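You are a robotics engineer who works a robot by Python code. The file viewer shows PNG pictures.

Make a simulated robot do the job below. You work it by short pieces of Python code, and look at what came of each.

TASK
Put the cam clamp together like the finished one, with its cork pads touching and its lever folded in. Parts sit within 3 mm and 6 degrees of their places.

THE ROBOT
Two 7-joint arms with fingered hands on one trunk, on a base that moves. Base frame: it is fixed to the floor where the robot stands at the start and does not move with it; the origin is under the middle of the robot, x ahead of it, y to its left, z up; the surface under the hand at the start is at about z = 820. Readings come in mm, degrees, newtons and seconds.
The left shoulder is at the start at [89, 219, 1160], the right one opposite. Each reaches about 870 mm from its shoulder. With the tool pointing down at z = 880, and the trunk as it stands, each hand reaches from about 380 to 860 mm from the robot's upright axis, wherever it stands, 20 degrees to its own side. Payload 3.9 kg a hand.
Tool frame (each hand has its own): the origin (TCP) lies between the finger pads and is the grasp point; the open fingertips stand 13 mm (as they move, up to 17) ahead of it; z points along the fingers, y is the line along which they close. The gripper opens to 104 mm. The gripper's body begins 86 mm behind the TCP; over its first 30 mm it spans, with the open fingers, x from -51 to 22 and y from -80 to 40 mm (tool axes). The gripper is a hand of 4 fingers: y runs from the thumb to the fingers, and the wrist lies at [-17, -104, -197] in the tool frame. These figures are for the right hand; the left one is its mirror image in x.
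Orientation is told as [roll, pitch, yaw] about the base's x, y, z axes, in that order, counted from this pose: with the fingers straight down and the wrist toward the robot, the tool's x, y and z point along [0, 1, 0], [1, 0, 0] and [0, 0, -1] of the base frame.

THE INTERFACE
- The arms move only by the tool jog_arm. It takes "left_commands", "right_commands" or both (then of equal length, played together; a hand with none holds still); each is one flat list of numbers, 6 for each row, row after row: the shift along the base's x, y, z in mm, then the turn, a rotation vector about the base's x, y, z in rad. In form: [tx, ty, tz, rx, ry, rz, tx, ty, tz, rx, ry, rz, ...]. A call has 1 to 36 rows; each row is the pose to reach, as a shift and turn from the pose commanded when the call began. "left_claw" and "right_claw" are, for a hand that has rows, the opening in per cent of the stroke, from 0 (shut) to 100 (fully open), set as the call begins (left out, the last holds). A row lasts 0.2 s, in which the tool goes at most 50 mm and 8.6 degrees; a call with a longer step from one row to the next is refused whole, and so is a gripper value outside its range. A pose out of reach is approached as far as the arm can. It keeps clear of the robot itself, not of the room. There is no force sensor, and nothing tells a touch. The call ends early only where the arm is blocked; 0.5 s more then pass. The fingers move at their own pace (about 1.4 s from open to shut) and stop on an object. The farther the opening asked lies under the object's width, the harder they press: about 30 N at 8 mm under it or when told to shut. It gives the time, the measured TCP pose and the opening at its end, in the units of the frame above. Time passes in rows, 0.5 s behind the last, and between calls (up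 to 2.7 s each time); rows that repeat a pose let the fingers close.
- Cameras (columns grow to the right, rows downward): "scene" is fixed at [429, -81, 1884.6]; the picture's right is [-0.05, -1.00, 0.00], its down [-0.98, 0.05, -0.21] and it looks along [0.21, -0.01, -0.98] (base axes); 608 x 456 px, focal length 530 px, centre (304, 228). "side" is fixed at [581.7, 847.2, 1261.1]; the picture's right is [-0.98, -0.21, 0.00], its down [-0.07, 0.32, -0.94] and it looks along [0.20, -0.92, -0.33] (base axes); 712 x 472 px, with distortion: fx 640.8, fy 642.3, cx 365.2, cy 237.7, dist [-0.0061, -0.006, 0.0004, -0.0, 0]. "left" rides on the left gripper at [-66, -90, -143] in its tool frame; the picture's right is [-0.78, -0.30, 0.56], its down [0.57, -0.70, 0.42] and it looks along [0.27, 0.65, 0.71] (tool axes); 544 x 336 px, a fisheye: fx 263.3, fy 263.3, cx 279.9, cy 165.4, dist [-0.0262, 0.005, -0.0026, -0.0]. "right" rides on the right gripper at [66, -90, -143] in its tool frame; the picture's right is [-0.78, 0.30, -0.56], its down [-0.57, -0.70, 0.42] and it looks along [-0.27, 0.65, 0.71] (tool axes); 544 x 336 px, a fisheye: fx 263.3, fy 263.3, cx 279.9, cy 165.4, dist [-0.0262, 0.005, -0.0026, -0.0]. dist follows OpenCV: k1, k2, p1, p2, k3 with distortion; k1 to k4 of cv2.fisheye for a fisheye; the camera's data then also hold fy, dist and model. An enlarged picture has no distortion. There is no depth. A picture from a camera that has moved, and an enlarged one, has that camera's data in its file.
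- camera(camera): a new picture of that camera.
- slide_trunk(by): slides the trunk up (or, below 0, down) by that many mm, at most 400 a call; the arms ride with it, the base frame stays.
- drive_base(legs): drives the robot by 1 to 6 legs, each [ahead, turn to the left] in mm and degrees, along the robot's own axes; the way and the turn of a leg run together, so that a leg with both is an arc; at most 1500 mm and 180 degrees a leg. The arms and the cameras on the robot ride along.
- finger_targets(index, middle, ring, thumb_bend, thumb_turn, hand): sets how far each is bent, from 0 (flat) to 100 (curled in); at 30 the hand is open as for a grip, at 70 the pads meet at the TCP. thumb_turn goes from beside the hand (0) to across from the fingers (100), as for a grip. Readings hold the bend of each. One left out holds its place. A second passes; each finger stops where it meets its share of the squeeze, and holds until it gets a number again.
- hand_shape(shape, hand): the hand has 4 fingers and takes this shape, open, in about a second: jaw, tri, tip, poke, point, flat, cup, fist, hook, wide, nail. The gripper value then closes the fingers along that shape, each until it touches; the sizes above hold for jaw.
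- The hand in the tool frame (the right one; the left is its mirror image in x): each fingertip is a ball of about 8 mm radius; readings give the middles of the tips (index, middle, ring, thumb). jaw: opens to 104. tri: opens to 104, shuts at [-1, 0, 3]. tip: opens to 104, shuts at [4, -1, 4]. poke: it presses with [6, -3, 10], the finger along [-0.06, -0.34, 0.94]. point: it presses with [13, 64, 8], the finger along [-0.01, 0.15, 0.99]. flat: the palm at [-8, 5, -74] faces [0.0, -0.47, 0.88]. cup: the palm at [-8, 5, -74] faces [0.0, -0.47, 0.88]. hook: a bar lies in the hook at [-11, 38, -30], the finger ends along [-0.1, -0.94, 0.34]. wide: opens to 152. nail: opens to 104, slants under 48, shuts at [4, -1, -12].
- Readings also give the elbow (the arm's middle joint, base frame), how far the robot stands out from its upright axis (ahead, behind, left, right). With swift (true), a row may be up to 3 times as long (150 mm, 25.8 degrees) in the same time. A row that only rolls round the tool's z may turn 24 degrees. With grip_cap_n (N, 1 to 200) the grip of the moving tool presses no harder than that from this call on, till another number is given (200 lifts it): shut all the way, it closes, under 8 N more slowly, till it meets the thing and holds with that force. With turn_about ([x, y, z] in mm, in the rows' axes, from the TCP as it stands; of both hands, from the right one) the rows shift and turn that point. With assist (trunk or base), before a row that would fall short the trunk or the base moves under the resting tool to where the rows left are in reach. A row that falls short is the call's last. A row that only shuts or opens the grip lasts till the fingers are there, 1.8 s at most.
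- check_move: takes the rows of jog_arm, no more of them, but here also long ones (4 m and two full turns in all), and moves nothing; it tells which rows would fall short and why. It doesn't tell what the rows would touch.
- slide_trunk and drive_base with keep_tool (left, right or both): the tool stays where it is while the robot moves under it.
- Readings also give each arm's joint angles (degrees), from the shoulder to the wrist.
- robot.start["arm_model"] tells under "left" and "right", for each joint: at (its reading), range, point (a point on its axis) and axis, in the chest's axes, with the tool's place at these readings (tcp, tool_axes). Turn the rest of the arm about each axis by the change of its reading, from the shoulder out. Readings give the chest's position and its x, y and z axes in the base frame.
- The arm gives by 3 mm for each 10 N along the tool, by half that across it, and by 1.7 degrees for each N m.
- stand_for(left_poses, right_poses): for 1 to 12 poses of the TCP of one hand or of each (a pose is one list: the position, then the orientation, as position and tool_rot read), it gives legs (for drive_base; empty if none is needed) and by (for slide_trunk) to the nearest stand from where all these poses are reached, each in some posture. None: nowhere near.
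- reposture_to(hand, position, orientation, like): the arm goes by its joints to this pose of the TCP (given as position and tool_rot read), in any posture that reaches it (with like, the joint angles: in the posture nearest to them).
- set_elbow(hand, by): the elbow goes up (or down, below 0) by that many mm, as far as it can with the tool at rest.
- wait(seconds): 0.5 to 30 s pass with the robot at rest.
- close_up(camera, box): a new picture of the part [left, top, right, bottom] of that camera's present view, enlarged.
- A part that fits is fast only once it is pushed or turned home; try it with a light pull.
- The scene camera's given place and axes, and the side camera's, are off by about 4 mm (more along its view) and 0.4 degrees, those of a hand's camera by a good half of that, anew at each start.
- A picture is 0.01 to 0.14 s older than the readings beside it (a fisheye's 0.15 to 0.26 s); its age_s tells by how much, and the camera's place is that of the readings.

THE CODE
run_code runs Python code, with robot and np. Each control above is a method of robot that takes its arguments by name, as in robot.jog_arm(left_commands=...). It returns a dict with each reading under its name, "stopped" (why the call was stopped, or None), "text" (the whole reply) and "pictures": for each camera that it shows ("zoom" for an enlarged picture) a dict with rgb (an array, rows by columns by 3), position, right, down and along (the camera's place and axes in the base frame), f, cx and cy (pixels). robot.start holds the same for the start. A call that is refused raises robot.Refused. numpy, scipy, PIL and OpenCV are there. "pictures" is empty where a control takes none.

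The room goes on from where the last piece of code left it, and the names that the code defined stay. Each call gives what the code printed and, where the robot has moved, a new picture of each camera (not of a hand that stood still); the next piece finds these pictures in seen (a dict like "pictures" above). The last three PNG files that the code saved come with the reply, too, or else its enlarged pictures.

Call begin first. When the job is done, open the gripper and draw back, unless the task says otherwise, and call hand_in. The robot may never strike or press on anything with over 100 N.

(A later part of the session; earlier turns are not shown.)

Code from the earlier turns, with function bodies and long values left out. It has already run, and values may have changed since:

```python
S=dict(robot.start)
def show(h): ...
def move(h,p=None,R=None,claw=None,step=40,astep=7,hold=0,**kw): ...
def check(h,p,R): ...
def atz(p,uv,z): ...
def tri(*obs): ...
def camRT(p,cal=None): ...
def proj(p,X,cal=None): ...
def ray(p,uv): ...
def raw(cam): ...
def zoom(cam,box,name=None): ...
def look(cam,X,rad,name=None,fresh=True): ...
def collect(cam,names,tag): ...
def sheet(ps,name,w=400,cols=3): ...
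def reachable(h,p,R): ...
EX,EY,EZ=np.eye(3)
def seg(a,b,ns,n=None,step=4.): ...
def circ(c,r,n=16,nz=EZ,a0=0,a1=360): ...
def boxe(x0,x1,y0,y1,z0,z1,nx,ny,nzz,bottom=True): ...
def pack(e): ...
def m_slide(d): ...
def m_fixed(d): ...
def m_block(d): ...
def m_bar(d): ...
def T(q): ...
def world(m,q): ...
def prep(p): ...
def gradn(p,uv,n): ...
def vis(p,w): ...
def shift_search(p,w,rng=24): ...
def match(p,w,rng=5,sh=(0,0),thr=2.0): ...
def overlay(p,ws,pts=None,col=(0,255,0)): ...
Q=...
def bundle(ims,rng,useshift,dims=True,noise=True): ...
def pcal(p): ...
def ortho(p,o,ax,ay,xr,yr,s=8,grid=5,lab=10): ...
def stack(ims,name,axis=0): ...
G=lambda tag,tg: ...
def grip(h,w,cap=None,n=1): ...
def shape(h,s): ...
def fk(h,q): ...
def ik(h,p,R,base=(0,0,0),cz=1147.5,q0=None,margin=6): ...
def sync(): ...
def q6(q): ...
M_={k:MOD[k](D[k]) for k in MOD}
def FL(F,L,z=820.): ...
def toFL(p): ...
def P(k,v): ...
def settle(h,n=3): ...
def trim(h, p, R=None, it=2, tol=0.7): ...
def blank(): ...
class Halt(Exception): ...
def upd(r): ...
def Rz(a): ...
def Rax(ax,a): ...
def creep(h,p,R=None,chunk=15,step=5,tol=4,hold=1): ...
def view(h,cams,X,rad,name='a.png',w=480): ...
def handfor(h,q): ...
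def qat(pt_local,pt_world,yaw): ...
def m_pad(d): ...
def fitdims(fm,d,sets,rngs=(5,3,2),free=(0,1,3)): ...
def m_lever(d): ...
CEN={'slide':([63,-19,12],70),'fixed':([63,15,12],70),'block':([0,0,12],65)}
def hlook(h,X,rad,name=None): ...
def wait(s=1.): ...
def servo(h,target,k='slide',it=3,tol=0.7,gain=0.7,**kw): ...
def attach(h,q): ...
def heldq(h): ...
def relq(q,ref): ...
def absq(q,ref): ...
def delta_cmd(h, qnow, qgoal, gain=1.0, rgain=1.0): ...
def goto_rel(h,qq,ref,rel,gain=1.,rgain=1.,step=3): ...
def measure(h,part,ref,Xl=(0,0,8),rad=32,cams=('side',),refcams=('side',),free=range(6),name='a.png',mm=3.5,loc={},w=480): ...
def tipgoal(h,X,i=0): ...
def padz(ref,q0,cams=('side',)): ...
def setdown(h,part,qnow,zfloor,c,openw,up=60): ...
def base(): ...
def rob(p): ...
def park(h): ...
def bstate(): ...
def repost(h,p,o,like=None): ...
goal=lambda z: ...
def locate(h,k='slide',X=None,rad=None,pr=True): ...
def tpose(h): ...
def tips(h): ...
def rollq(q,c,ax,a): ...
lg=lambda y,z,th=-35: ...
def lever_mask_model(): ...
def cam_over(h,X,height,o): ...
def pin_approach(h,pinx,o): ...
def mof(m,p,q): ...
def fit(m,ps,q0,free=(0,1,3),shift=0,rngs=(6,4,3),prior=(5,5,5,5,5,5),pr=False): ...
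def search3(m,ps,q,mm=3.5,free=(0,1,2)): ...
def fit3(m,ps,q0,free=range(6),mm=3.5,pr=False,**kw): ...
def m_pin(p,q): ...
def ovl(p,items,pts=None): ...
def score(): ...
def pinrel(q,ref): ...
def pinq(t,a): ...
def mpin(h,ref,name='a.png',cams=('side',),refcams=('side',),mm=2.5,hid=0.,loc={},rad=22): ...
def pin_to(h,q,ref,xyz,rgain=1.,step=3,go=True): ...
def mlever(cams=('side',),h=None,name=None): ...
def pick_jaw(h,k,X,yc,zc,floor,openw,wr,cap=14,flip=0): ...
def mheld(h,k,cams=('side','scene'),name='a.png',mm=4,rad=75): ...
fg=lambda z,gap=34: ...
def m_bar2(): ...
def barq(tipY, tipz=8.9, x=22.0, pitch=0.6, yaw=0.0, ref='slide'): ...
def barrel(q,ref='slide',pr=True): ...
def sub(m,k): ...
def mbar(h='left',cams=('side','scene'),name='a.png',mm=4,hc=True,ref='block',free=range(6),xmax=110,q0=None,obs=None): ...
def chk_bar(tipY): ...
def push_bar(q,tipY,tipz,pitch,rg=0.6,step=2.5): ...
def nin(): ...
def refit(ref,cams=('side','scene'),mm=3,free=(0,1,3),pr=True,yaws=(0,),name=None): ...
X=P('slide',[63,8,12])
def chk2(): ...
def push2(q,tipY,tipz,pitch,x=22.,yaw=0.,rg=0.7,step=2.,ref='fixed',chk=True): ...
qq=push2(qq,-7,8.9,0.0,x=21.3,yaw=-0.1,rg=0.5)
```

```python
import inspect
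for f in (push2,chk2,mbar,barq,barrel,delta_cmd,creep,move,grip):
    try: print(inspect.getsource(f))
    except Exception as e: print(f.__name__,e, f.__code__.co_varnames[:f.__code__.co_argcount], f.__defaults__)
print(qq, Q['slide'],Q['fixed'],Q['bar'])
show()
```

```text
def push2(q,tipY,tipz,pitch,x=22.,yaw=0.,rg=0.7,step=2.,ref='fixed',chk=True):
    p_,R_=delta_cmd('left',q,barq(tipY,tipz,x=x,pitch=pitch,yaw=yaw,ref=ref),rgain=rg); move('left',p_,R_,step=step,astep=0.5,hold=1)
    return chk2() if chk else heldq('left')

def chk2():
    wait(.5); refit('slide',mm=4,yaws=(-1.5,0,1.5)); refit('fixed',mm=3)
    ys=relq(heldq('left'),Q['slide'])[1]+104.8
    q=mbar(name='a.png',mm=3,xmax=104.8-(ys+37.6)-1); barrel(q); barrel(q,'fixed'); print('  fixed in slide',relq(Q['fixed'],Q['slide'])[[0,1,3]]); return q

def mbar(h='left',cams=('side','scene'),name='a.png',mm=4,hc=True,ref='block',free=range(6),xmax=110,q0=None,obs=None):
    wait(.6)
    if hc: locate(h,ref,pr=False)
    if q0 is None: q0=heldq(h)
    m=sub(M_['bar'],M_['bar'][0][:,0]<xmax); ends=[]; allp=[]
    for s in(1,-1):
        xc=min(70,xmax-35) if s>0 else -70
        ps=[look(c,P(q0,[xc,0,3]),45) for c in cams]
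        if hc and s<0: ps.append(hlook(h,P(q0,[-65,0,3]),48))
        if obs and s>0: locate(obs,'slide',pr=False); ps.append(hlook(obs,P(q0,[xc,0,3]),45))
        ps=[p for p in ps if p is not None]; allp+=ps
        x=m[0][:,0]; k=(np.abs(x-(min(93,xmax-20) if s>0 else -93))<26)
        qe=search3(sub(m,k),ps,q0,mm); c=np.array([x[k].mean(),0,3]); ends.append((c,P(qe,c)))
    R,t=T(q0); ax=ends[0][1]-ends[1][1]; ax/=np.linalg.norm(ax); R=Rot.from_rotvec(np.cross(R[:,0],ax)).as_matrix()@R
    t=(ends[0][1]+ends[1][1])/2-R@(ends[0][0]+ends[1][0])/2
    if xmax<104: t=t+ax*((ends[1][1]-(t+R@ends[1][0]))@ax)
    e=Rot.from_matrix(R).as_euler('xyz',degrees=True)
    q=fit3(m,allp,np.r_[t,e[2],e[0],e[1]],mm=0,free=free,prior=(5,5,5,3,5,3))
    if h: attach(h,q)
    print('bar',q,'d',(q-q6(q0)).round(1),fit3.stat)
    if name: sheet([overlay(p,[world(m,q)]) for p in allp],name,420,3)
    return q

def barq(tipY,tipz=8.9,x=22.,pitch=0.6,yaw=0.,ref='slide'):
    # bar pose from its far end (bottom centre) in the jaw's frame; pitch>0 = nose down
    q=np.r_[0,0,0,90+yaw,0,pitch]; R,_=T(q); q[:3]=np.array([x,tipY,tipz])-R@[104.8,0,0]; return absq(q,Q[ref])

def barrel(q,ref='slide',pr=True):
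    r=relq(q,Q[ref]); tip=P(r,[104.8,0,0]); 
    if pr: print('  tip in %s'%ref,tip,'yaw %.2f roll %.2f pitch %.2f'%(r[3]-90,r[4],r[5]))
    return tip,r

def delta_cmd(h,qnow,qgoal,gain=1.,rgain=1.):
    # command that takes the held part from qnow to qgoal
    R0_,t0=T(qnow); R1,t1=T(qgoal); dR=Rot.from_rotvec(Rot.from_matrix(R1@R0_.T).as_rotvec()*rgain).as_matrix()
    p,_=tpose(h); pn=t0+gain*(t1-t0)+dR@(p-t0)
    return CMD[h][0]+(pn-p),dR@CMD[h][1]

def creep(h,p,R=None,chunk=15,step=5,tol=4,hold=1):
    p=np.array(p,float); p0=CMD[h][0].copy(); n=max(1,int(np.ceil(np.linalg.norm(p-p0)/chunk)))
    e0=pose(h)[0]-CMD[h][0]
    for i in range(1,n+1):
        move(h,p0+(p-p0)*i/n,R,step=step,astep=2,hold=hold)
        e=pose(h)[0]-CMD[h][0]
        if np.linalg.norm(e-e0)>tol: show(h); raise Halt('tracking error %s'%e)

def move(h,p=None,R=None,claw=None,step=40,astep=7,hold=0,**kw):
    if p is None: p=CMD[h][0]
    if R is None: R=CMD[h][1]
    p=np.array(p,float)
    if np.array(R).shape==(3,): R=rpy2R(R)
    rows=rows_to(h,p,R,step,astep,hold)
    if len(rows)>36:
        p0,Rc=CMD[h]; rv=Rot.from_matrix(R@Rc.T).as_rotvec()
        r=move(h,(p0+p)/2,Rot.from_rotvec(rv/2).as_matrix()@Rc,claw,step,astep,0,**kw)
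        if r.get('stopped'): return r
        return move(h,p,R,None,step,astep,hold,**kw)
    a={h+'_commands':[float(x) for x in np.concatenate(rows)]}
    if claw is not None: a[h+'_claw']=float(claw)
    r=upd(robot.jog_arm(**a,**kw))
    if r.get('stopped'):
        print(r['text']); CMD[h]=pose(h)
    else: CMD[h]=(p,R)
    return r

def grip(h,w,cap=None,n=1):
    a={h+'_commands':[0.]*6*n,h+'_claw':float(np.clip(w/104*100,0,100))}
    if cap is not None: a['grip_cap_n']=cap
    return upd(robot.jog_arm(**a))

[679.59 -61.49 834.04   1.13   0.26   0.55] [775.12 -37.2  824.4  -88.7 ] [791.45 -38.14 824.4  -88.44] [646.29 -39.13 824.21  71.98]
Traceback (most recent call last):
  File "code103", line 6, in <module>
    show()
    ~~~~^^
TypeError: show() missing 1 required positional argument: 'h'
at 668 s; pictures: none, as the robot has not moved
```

```python
show('left'); show('right')
qq=chk2()
from PIL import Image
p=robot.camera(camera='scene')['pictures']['scene']
Image.fromarray(p['rgb']).resize((1216,912),Image.LANCZOS).save('b.png')
X=P('slide',[50,0,10])
sheet([look('scene',X,140)['rgb'],look('side',X,140)['rgb']],'c.png',700,2)
```

```text
left [685.  -63.  832.3] [  0.1   4.1 -78.2] w 11.6 cmd [686.29 -64.34 832.05] [  0.1    4.18 -78.49] t 668.0
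right [ 659.5 -330.   999.1] [ 0.2 -0.2 10.1] w 35.6 cmd [ 660. -330. 1000.] [ 0.  0. 10.] t 668.0
   slide moved [-0.02 -0.    0.  ] yaw 0.02 ['side 100/113', 'scene 61/101'] 
bar [679.61 -61.53 834.     1.06   0.27   0.57] d [ 0.  -0.   0.  -0.1  0.   0. ] ['side 47/58', 'scene 10/34', 'side 70/79', 'scene 50/56', 'left 69/75']
  tip in slide [22.6   8.78  8.55] yaw -0.26 roll 0.27 pitch 0.57
  tip in fixed [21.25 -7.65  8.55] yaw -0.50 roll 0.27 pitch 0.57
  fixed in slide [ 1.31 16.34  0.24]
at 669 s; pictures: scene, side, a.png, b.png, c.png
```

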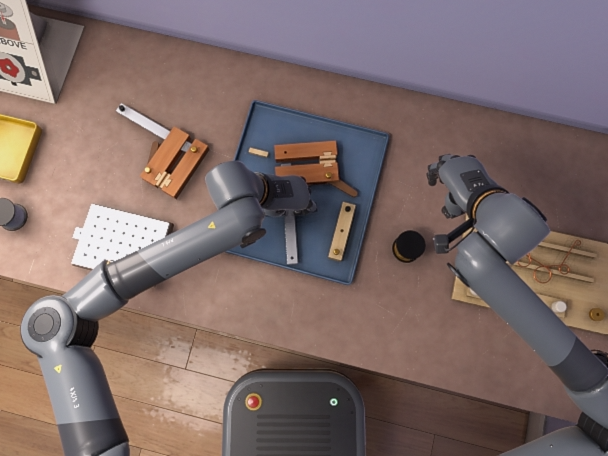

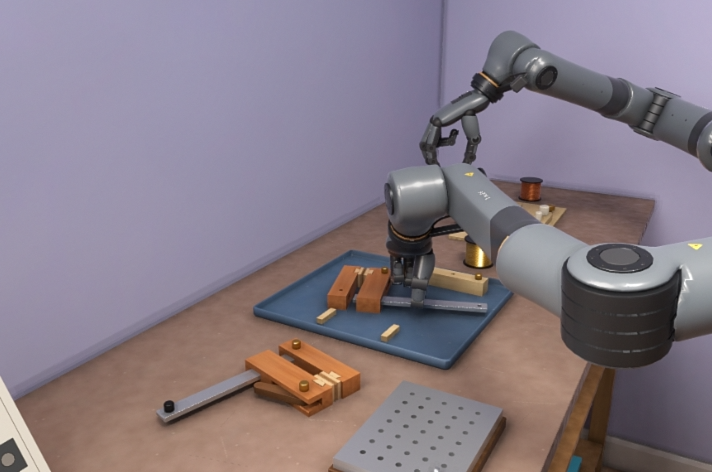

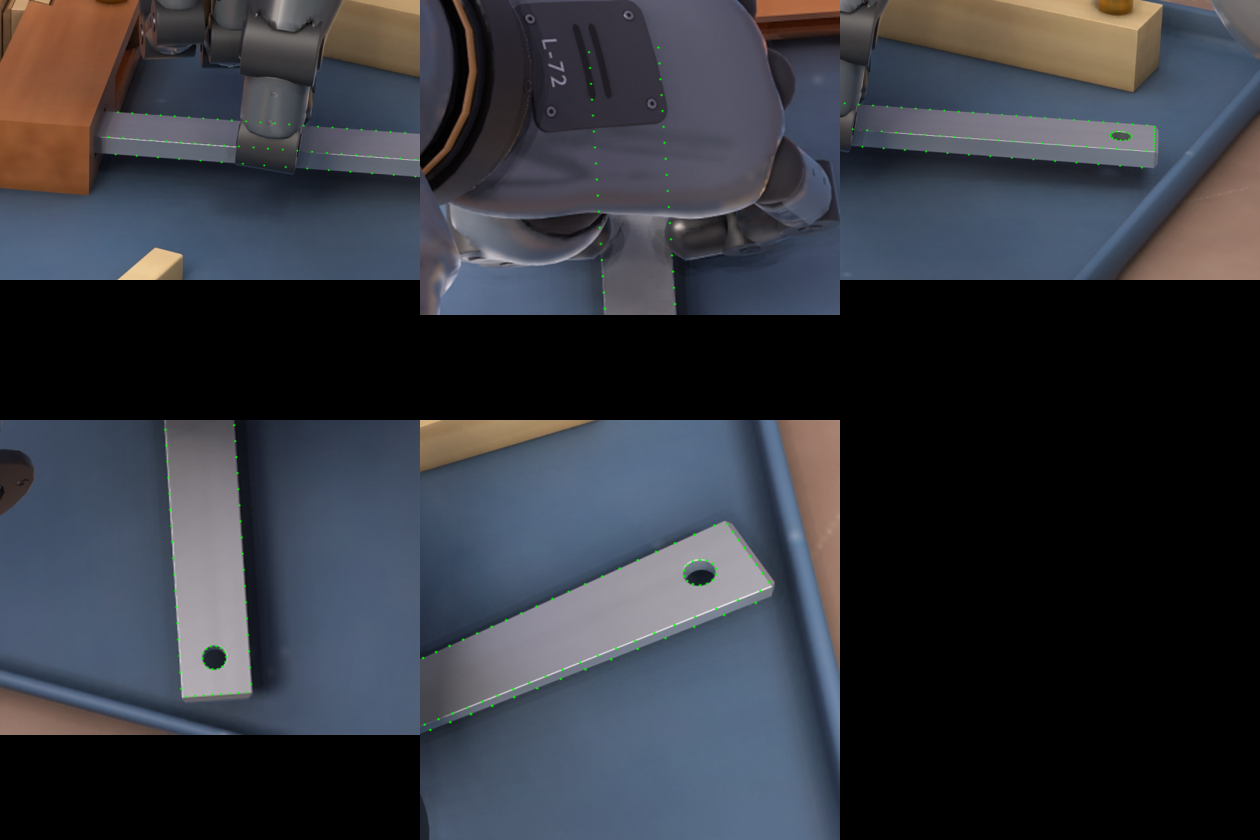

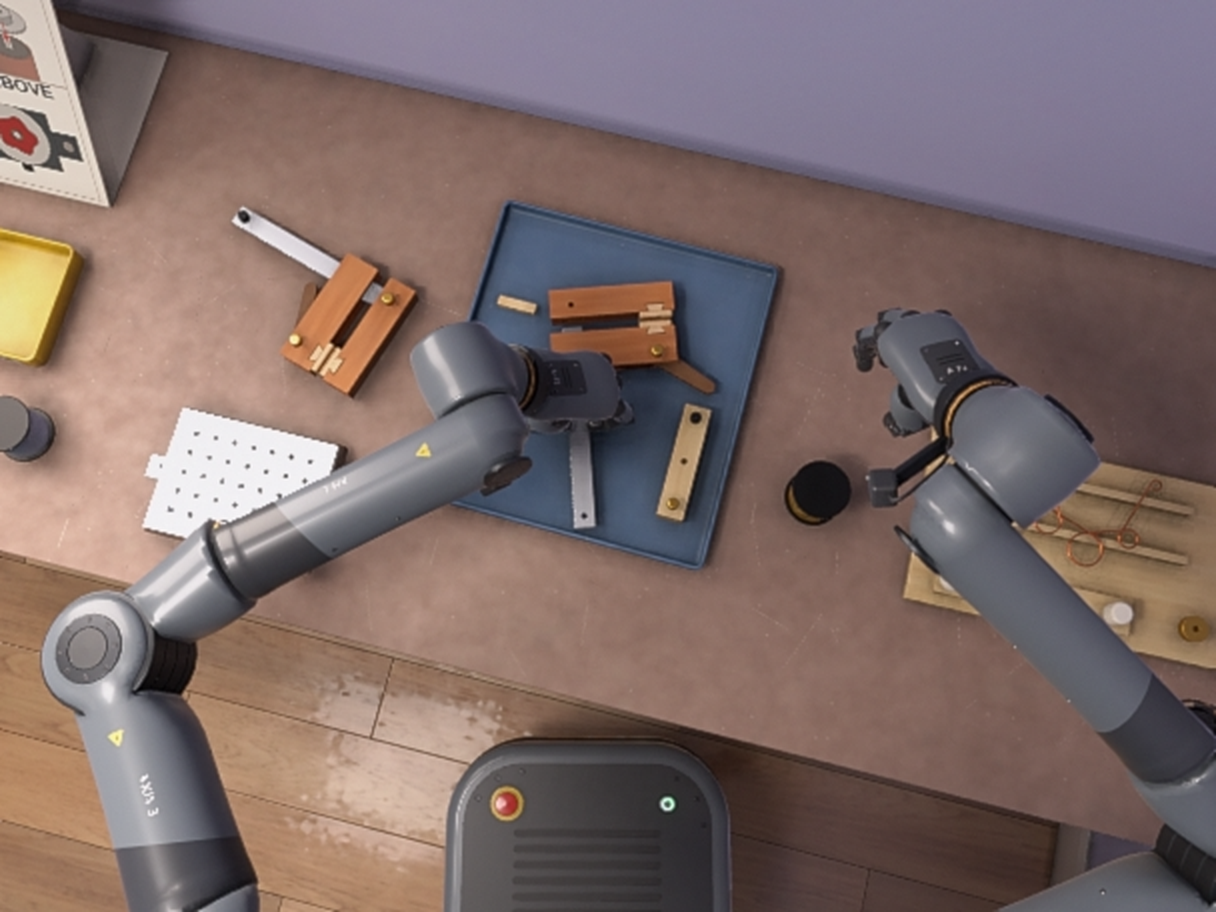

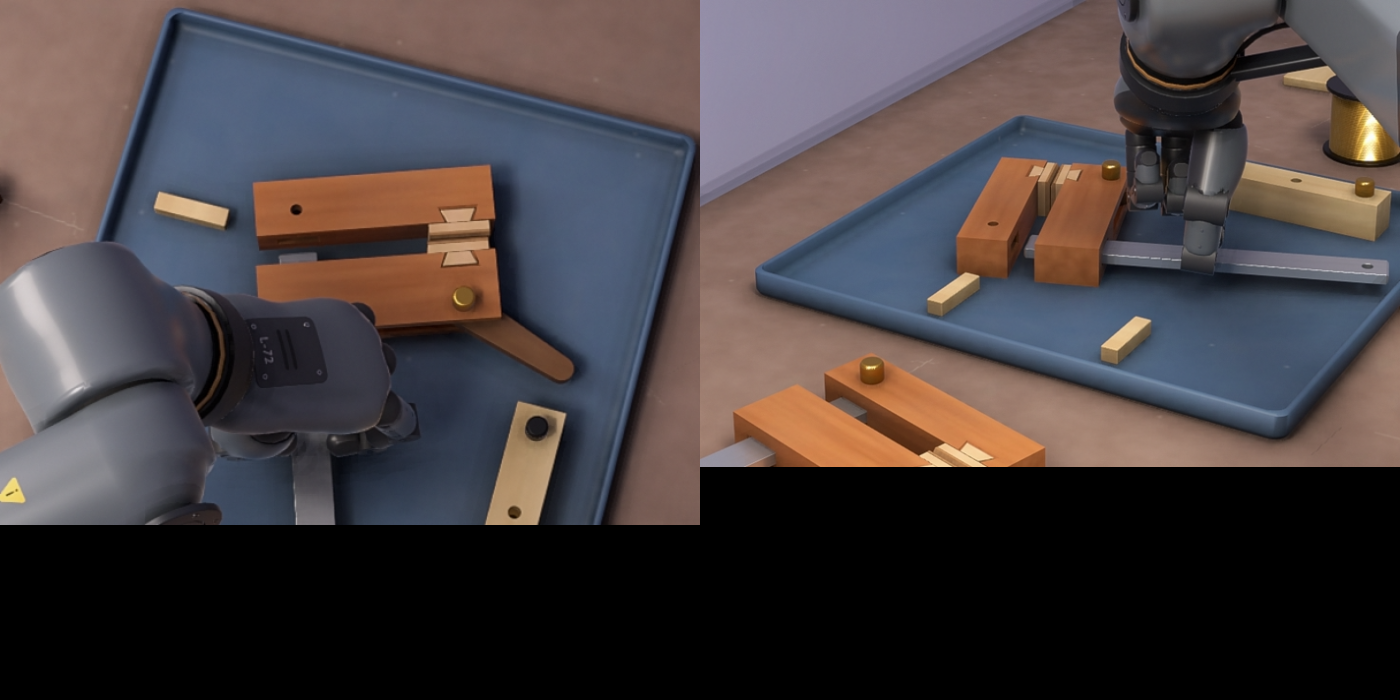

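```python
qq=push2(qq,-2,9.0,0.0,x=21.8,yaw=-0.2,rg=0.5)
qq=push2(qq,3,9.0,0.0,x=21.9,yaw=-0.2,rg=0.5)
X=P('fixed',[22,-5,12])
sheet([look('scene',X,45)['rgb'],look('side',X,45)['rgb']],'c.png',600,2)
```

```text
slide moved [ 0.38 -1.2   0.  ] yaw 0.05 ['side 90/113', 'scene 58/101'] 
bar [685.9  -62.77 832.74   1.21   0.36  -0.16] d [ 0.1 -0.1 -0.1  0.   0.1 -0.7] ['side 52/59', 'scene 9/34', 'side 72/79', 'scene 52/56', 'left 67/75']
  tip in slide [22.54 14.73  8.62] yaw -0.16 roll 0.36 pitch -0.16
  tip in fixed [22.4  -1.39  8.62] yaw -0.35 roll 0.36 pitch -0.16
  fixed in slide [ 0.14 16.04  0.19]
   slide moved [ 0.13 -0.04  0.  ] yaw -0.11 ['side 84/113', 'scene 56/101'] 
bar [690.79 -62.66 833.5    0.98   0.51   0.15] d [ 0.  -0.1  0.2 -0.2  0.3  0.2] ['side 49/59', 'scene 8/34', 'side 74/78', 'scene 54/56', 'left 71/74']
  tip in slide [22.83 19.41  8.83] yaw -0.28 roll 0.51 pitch 0.15
  tip in fixed [22.82  3.51  8.83] yaw -0.58 roll 0.51 pitch 0.15
  fixed in slide [ 0.03 15.79  0.3 ]
at 673 s; pictures: scene, left, side, a.png, c.png
```

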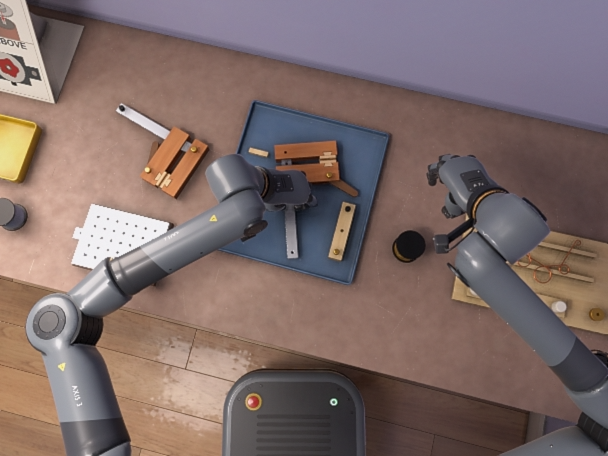

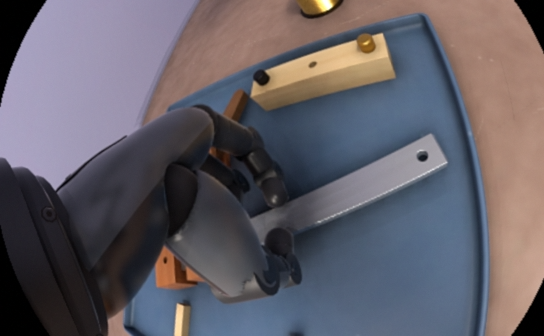

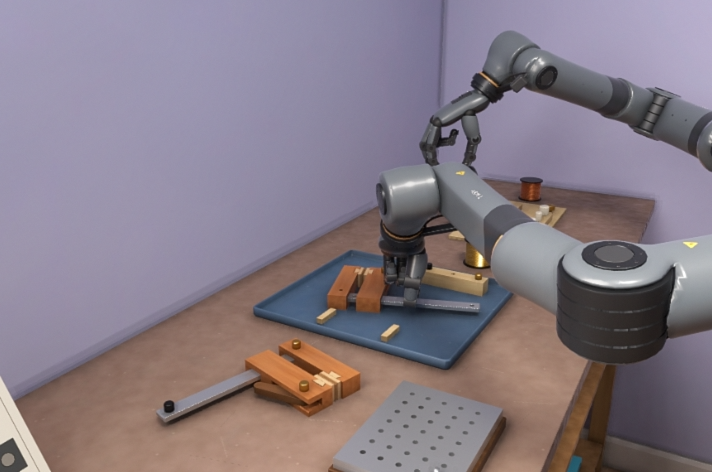

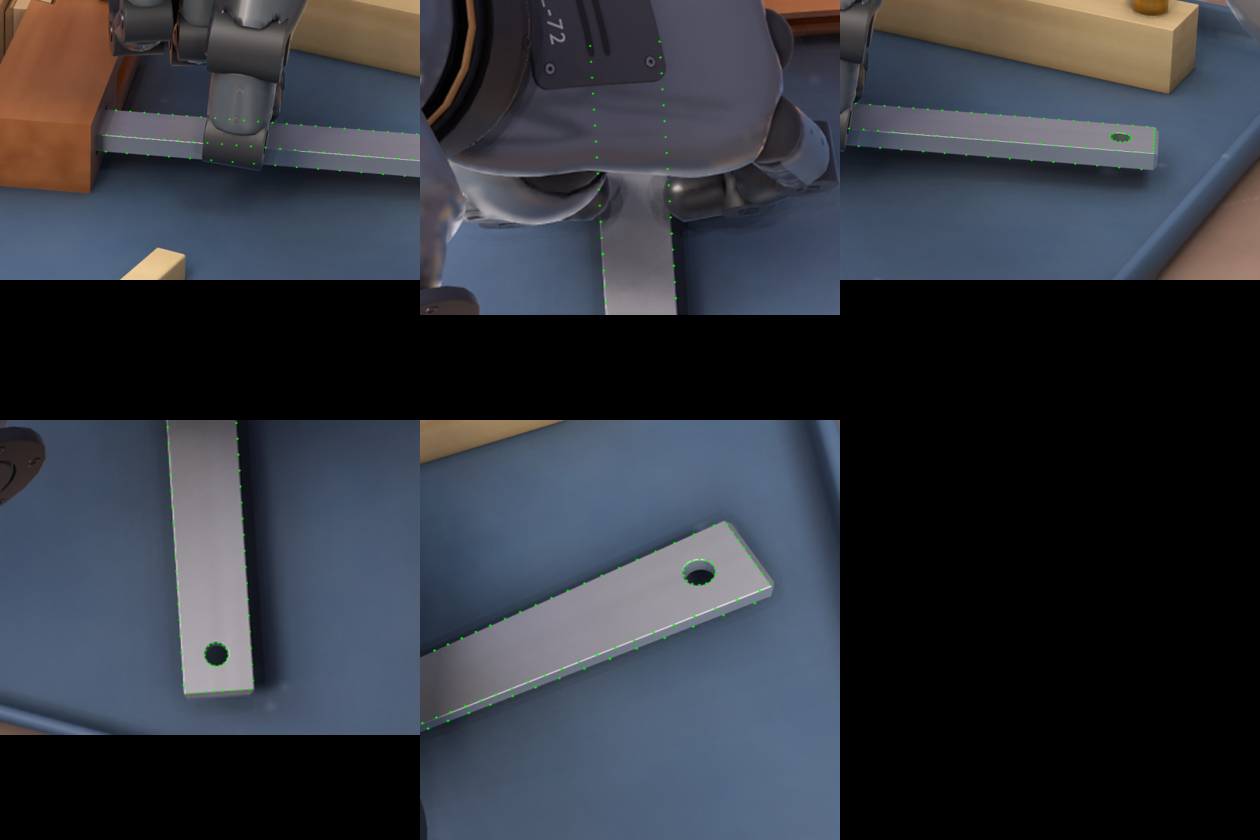

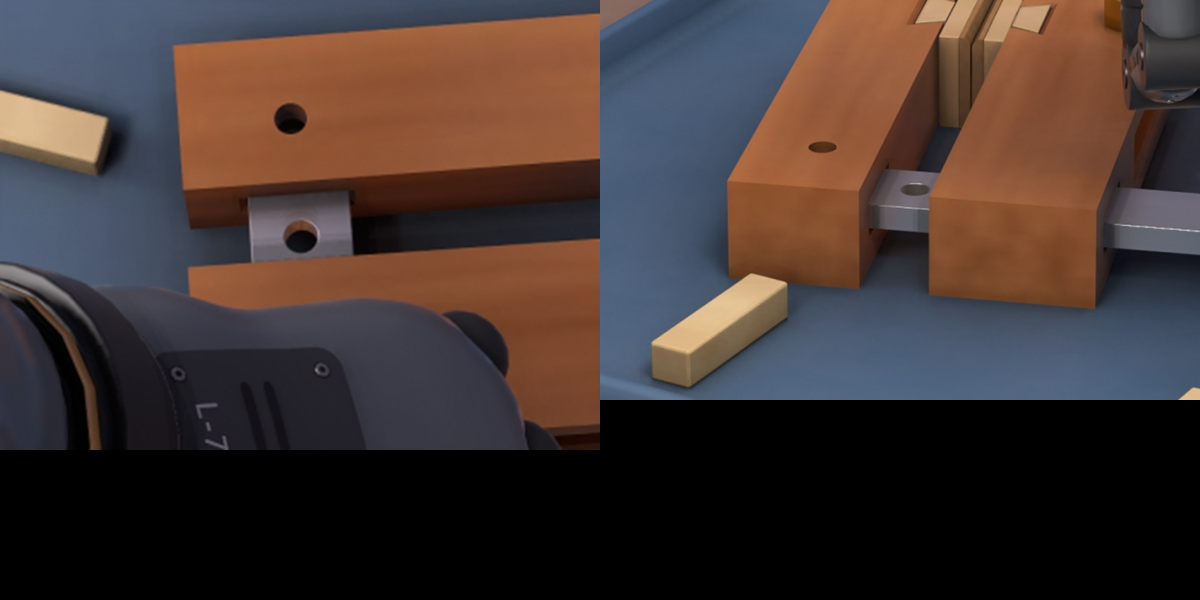

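```python
qq=push2(qq,10,8.9,0.0,x=22.3,yaw=-0.3,rg=0.4); print(Q['fixed'])
qq=push2(qq,17,8.9,0.0,x=22.3,yaw=-0.3,rg=0.4); print(Q['fixed'])
X=P('fixed',[22,-15,12])
sheet([look('scene',X,55)['rgb'],look('side',X,55)['rgb']],'c.png',600,2)
```

```text
slide moved [ 0.61 -0.39  0.  ] yaw -0.50 ['side 84/113', 'scene 57/101'] 
bar [696.99 -62.79 833.15   0.97  -1.15   0.15] d [-0.   0.1 -0.2 -0.  -1.3 -0.1] ['side 50/59', 'scene 11/35', 'side 74/79', 'scene 48/56', 'left 68/75']
  tip in slide [22.35 24.66  8.47] yaw 0.20 roll -1.15 pitch 0.15
  tip in fixed [23.06  9.68  8.47] yaw -0.60 roll -1.15 pitch 0.15
  fixed in slide [-0.58 14.66  0.8 ]
[791.47 -38.23 824.4  -88.44]
   slide moved [ 3.4  -0.45  0.  ] yaw -1.60 ['side 36/113', 'scene 38/101'] 
   fixed moved [ 3.17 -1.24  0.  ] yaw -1.17 ['side 41/119', 'scene 41/107'] 
bar [705.07 -62.1  833.75   0.47  -1.19   0.27] d [ 0.1  0.4  0.1 -0.5 -0.5  0.7] ['side 48/58', 'scene 17/46', 'side 72/80', 'scene 59/68', 'left 71/74']
  tip in slide [20.86 28.19  8.86] yaw 1.30 roll -1.19 pitch 0.27
  tip in fixed [22.2  13.79  8.86] yaw 0.07 roll -1.19 pitch 0.27
  fixed in slide [-1.04 13.93  1.23]
[795.92 -39.15 824.4  -89.6 ]
at 678 s; pictures: scene, left, side, a.png, c.png
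```

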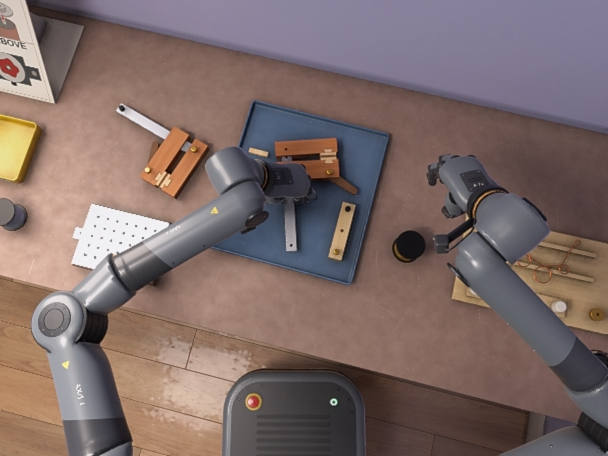

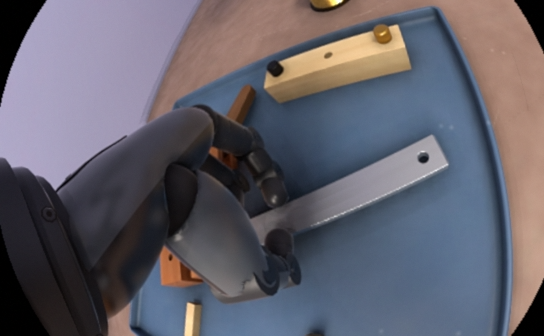

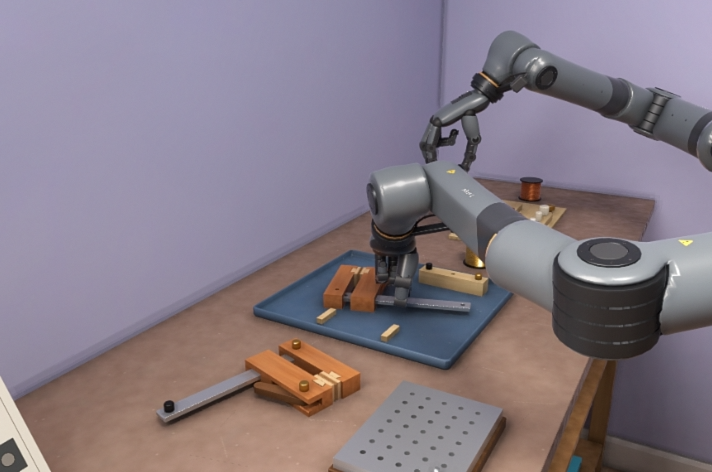

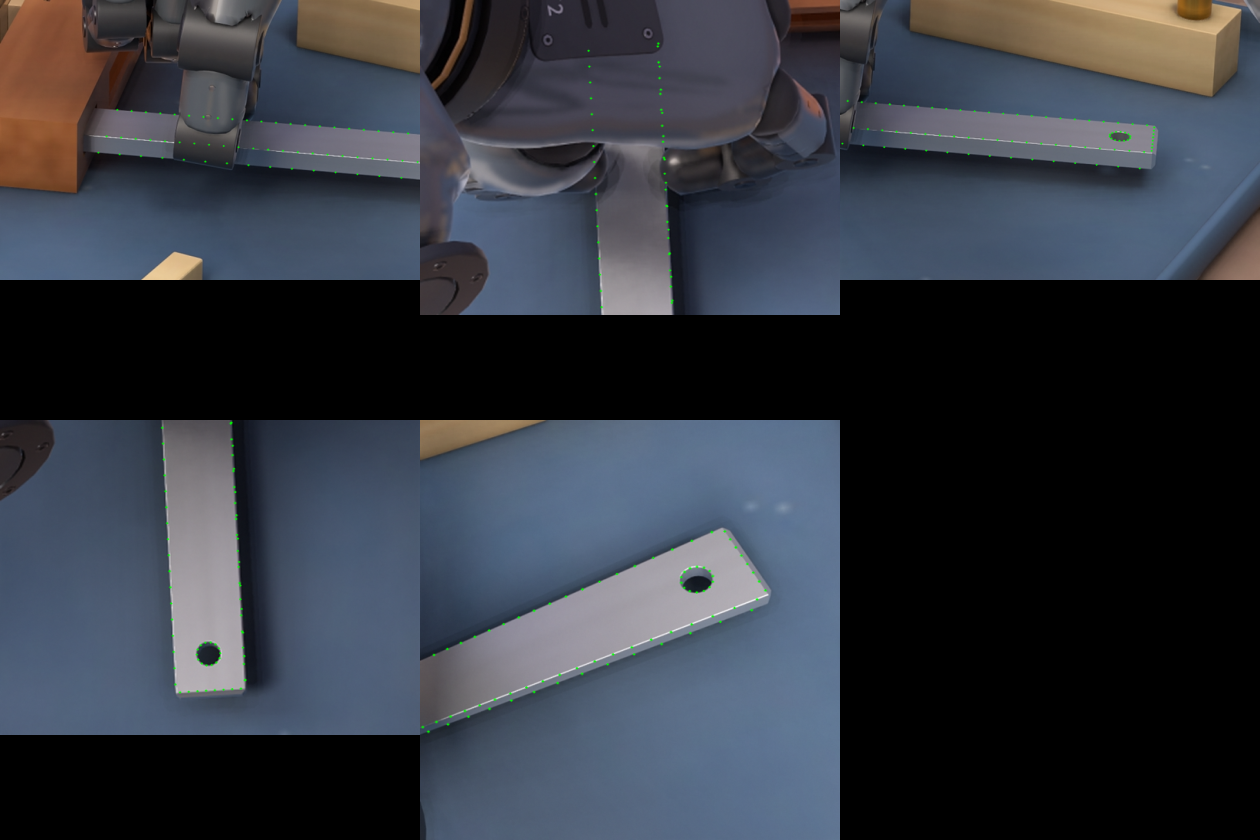

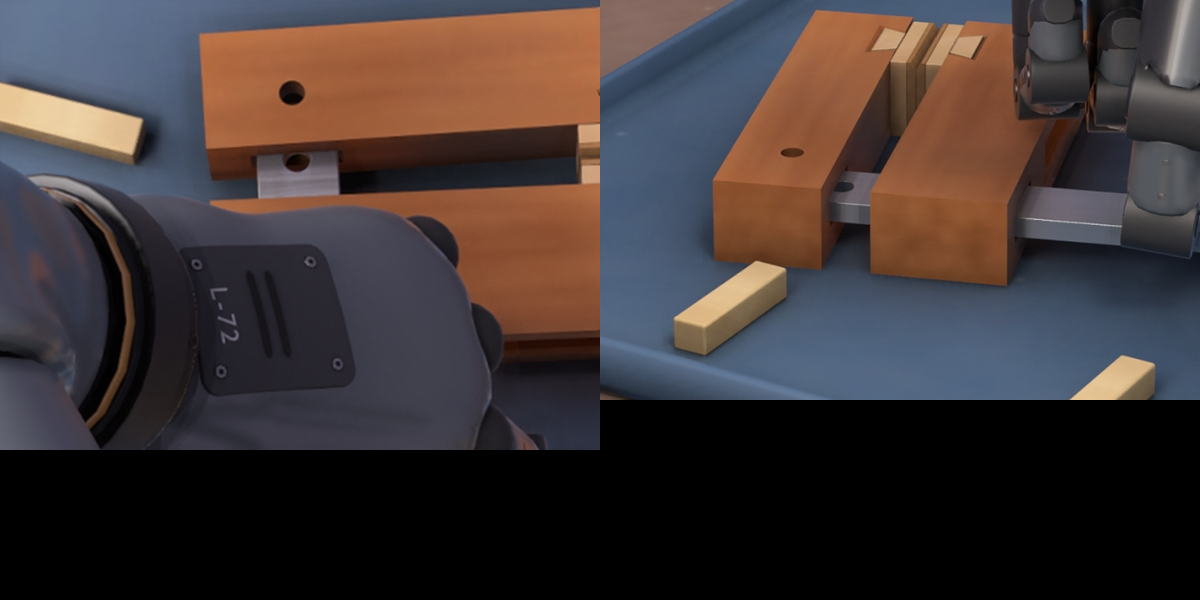

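```python
for i in range(2):
    refit('slide',mm=6,yaws=(-3,-1.5,0,1.5)); refit('fixed',mm=6,yaws=(-3,-1.5,0,1.5))
qq=chk2(); print(Q['slide'],Q['fixed'])
X=P('fixed',[107,-8,20])
p1=look('scene',P('slide',[63,0,12]),100);p2=look('side',P('slide',[63,0,12]),80)
sheet([look('scene',X,35)['rgb'],look('side',X,35)['rgb'],ovl(p1,[('slide',Q['slide']),('fixed',Q['fixed'])]),ovl(p2,[('slide',Q['slide']),('fixed',Q['fixed'])])],'c.png',600,2)
```

```text
slide moved [ 3.85 -0.03  0.  ] yaw 0.63 ['side 80/113', 'scene 53/101'] 
   fixed moved [3.3  0.11 0.  ] yaw 0.66 ['side 110/119', 'scene 104/107'] 
   slide moved [0.   0.02 0.  ] yaw -0.00 ['side 81/113', 'scene 56/101'] 
   fixed moved [-0.01  0.01  0.  ] yaw -0.00 ['side 110/119', 'scene 103/107'] 
   slide moved [ 0. -0.  0.] yaw -0.01 ['side 80/113', 'scene 53/101'] 
bar [705.05 -62.36 833.6    0.29  -1.12   0.32] d [-0.  -0.3 -0.1 -0.2  0.1  0.1] ['side 48/59', 'scene 14/47', 'side 73/79', 'scene 61/68', 'left 67/74']
  tip in slide [21.95 24.77  8.61] yaw 0.50 roll -1.12 pitch 0.32
  tip in fixed [22.84 10.92  8.61] yaw -0.75 roll -1.12 pitch 0.32
  fixed in slide [-0.64 13.35  1.25]
[785.16 -39.78 824.4  -90.21] [798.51 -39.19 824.4  -88.96]
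at 679 s; pictures: scene, side, a.png, c.png
```

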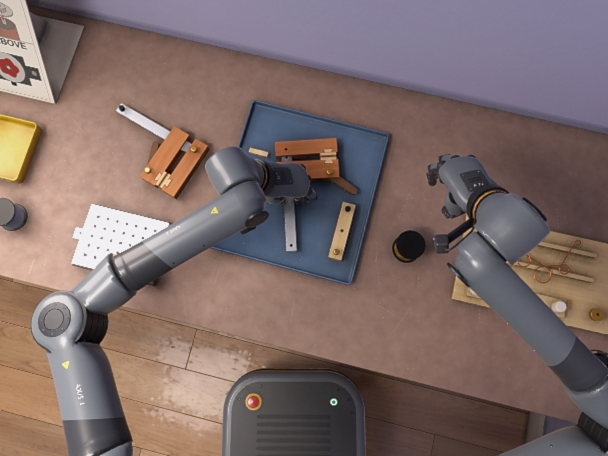

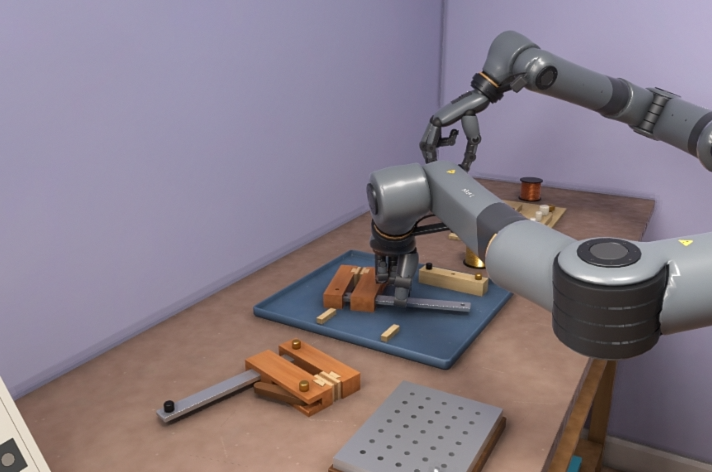

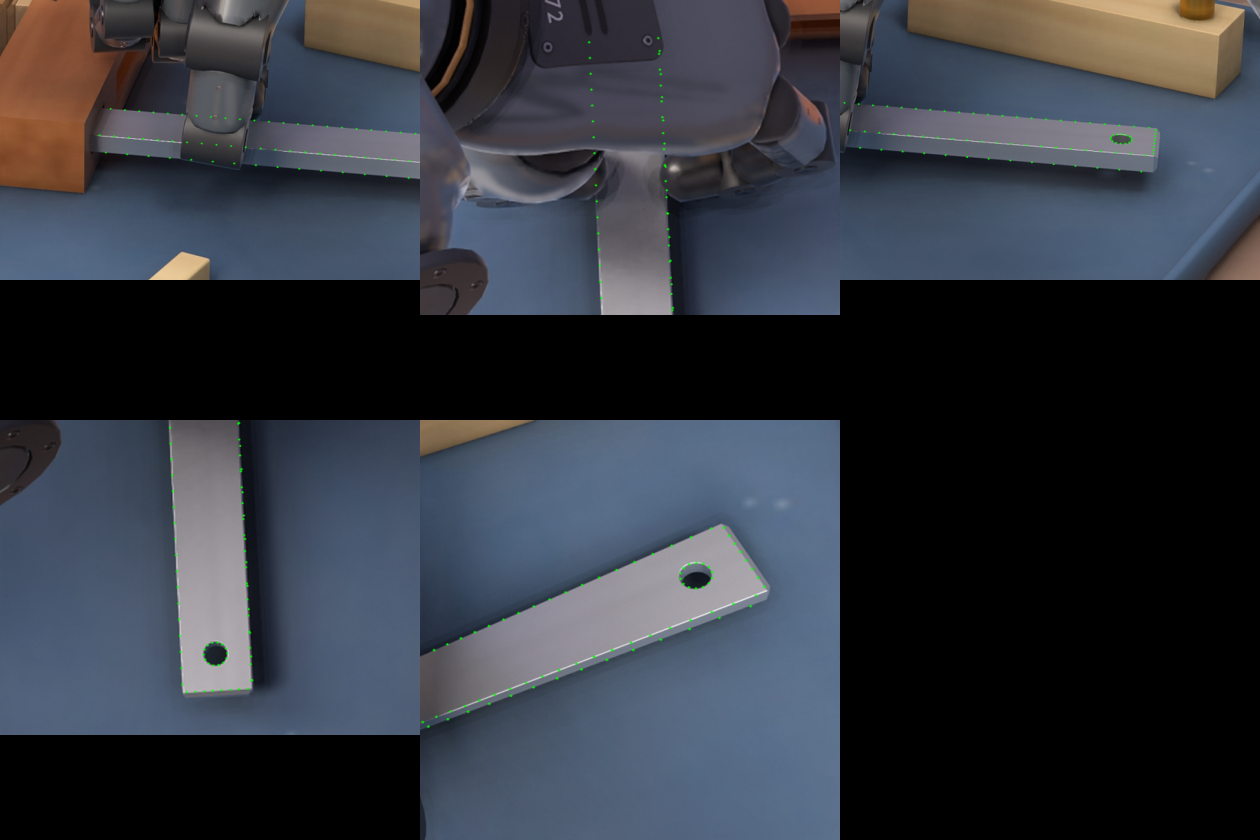

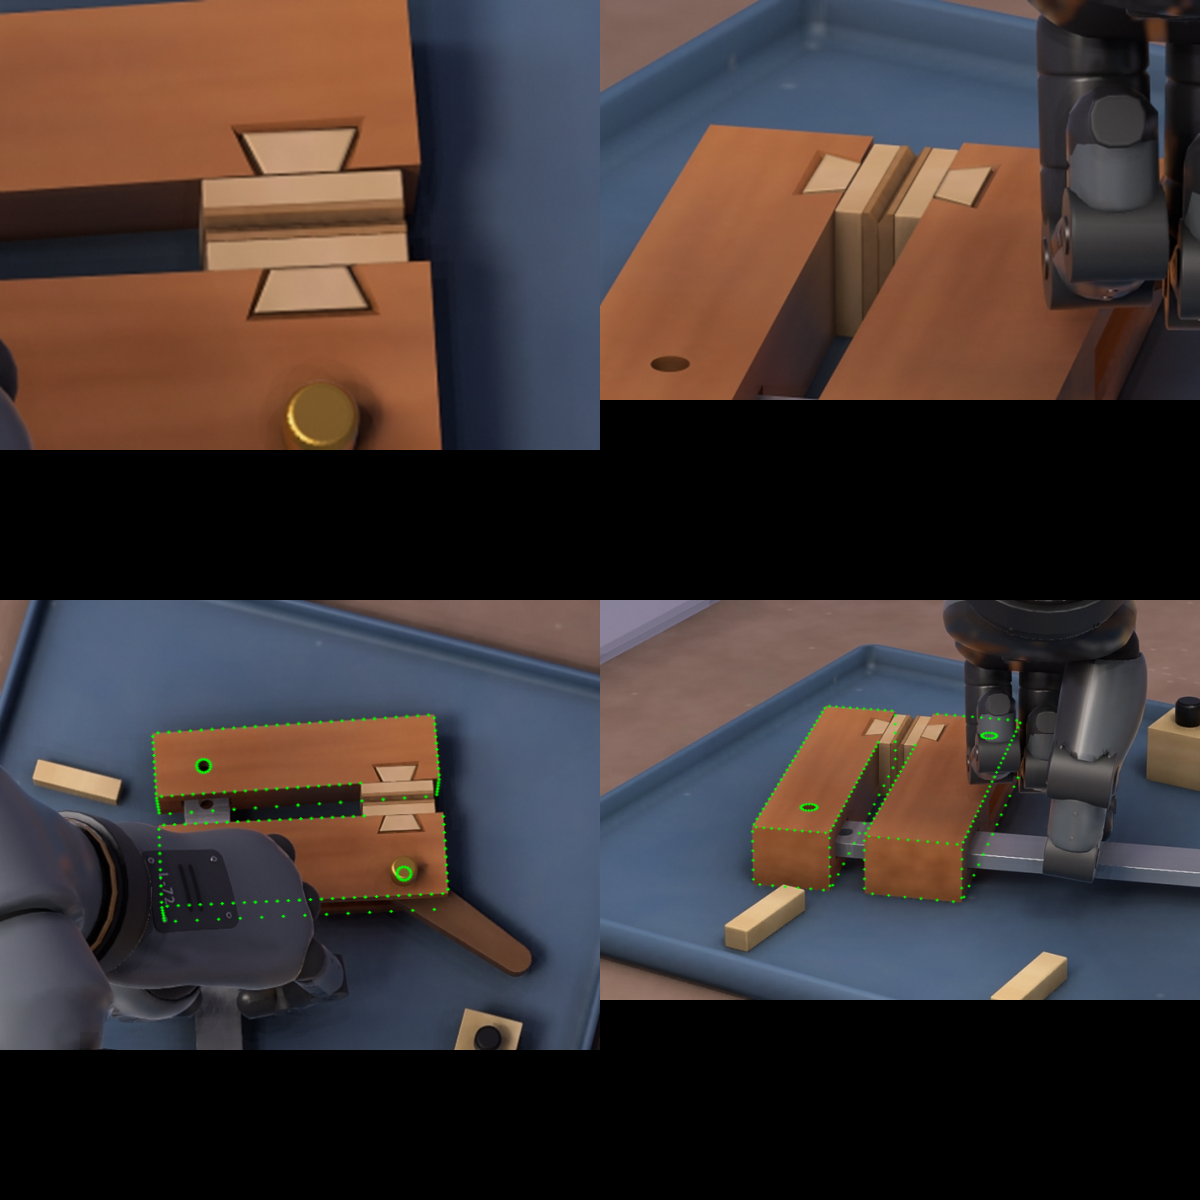

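```python
print(S['left_fingertips'],S['left_grip_width'])
RELB=relq(qq,Q['slide']); 
Rb,tb=T(qq); ph,Rh=tpose('left'); HB=(Rb.T@(ph-tb),Rb.T@Rh); print('hand in bar',HB[0])
print('tips in bar',(tips('left')-tb)@Rb)
Q['bar']=qq.copy()
grip('left',22,cap=10,n=2); grip('left',34,cap=10,n=2); wait(.6)
print(S['left_fingertips'],S['left_grip_width'])
refit('slide',mm=3,free=range(6));refit('fixed',mm=3,free=range(6)); print(Q['slide'],Q['fixed'])
qb=mbar(h=None,hc=False,q0=qq,xmax=38,name='a.png'); barrel(qb); barrel(qb,'fixed')
X=P('slide',[22,-60,12])
sheet([look('side',X,120)['rgb']],'c.png',1000,1)
```

```text
[[-7.7, 12.7, -11.1], [10.6, -1.7, -57.2], [30.7, -4.2, -64.2], [0.0, -18.2, -13.0]] 11.8
hand in bar [ 5.18 -2.71 -0.66]
tips in bar [[  0.15 -17.65   9.11]
 [ 15.12  -4.14  56.67]
 [ 34.3    1.65  64.26]
 [  1.52  13.87  13.9 ]]
[[-9.5, 23.5, -10.7], [10.8, -3.7, -46.1], [29.5, -6.9, -53.4], [-0.6, -26.7, -13.4]] 33.1
[784.96 -39.48 824.34 -90.12   0.01  -0.04] [798.52 -39.14 824.83 -88.93   0.06   0.22]
bar [704.94 -62.01 832.16   0.65   0.56  -1.02] d [-0.1  0.3 -1.4  0.4  1.7 -1.3] ['side 47/58', 'scene 21/34', 'side 71/79', 'scene 55/56']
  tip in slide [21.29 24.8   9.67] yaw 0.77 roll 0.60 pitch -1.01
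  tip in fixed [21.85 10.79  9.28] yaw -0.42 roll 0.34 pitch -0.97
at 683 s; pictures: scene, left, side, a.png, c.png
```

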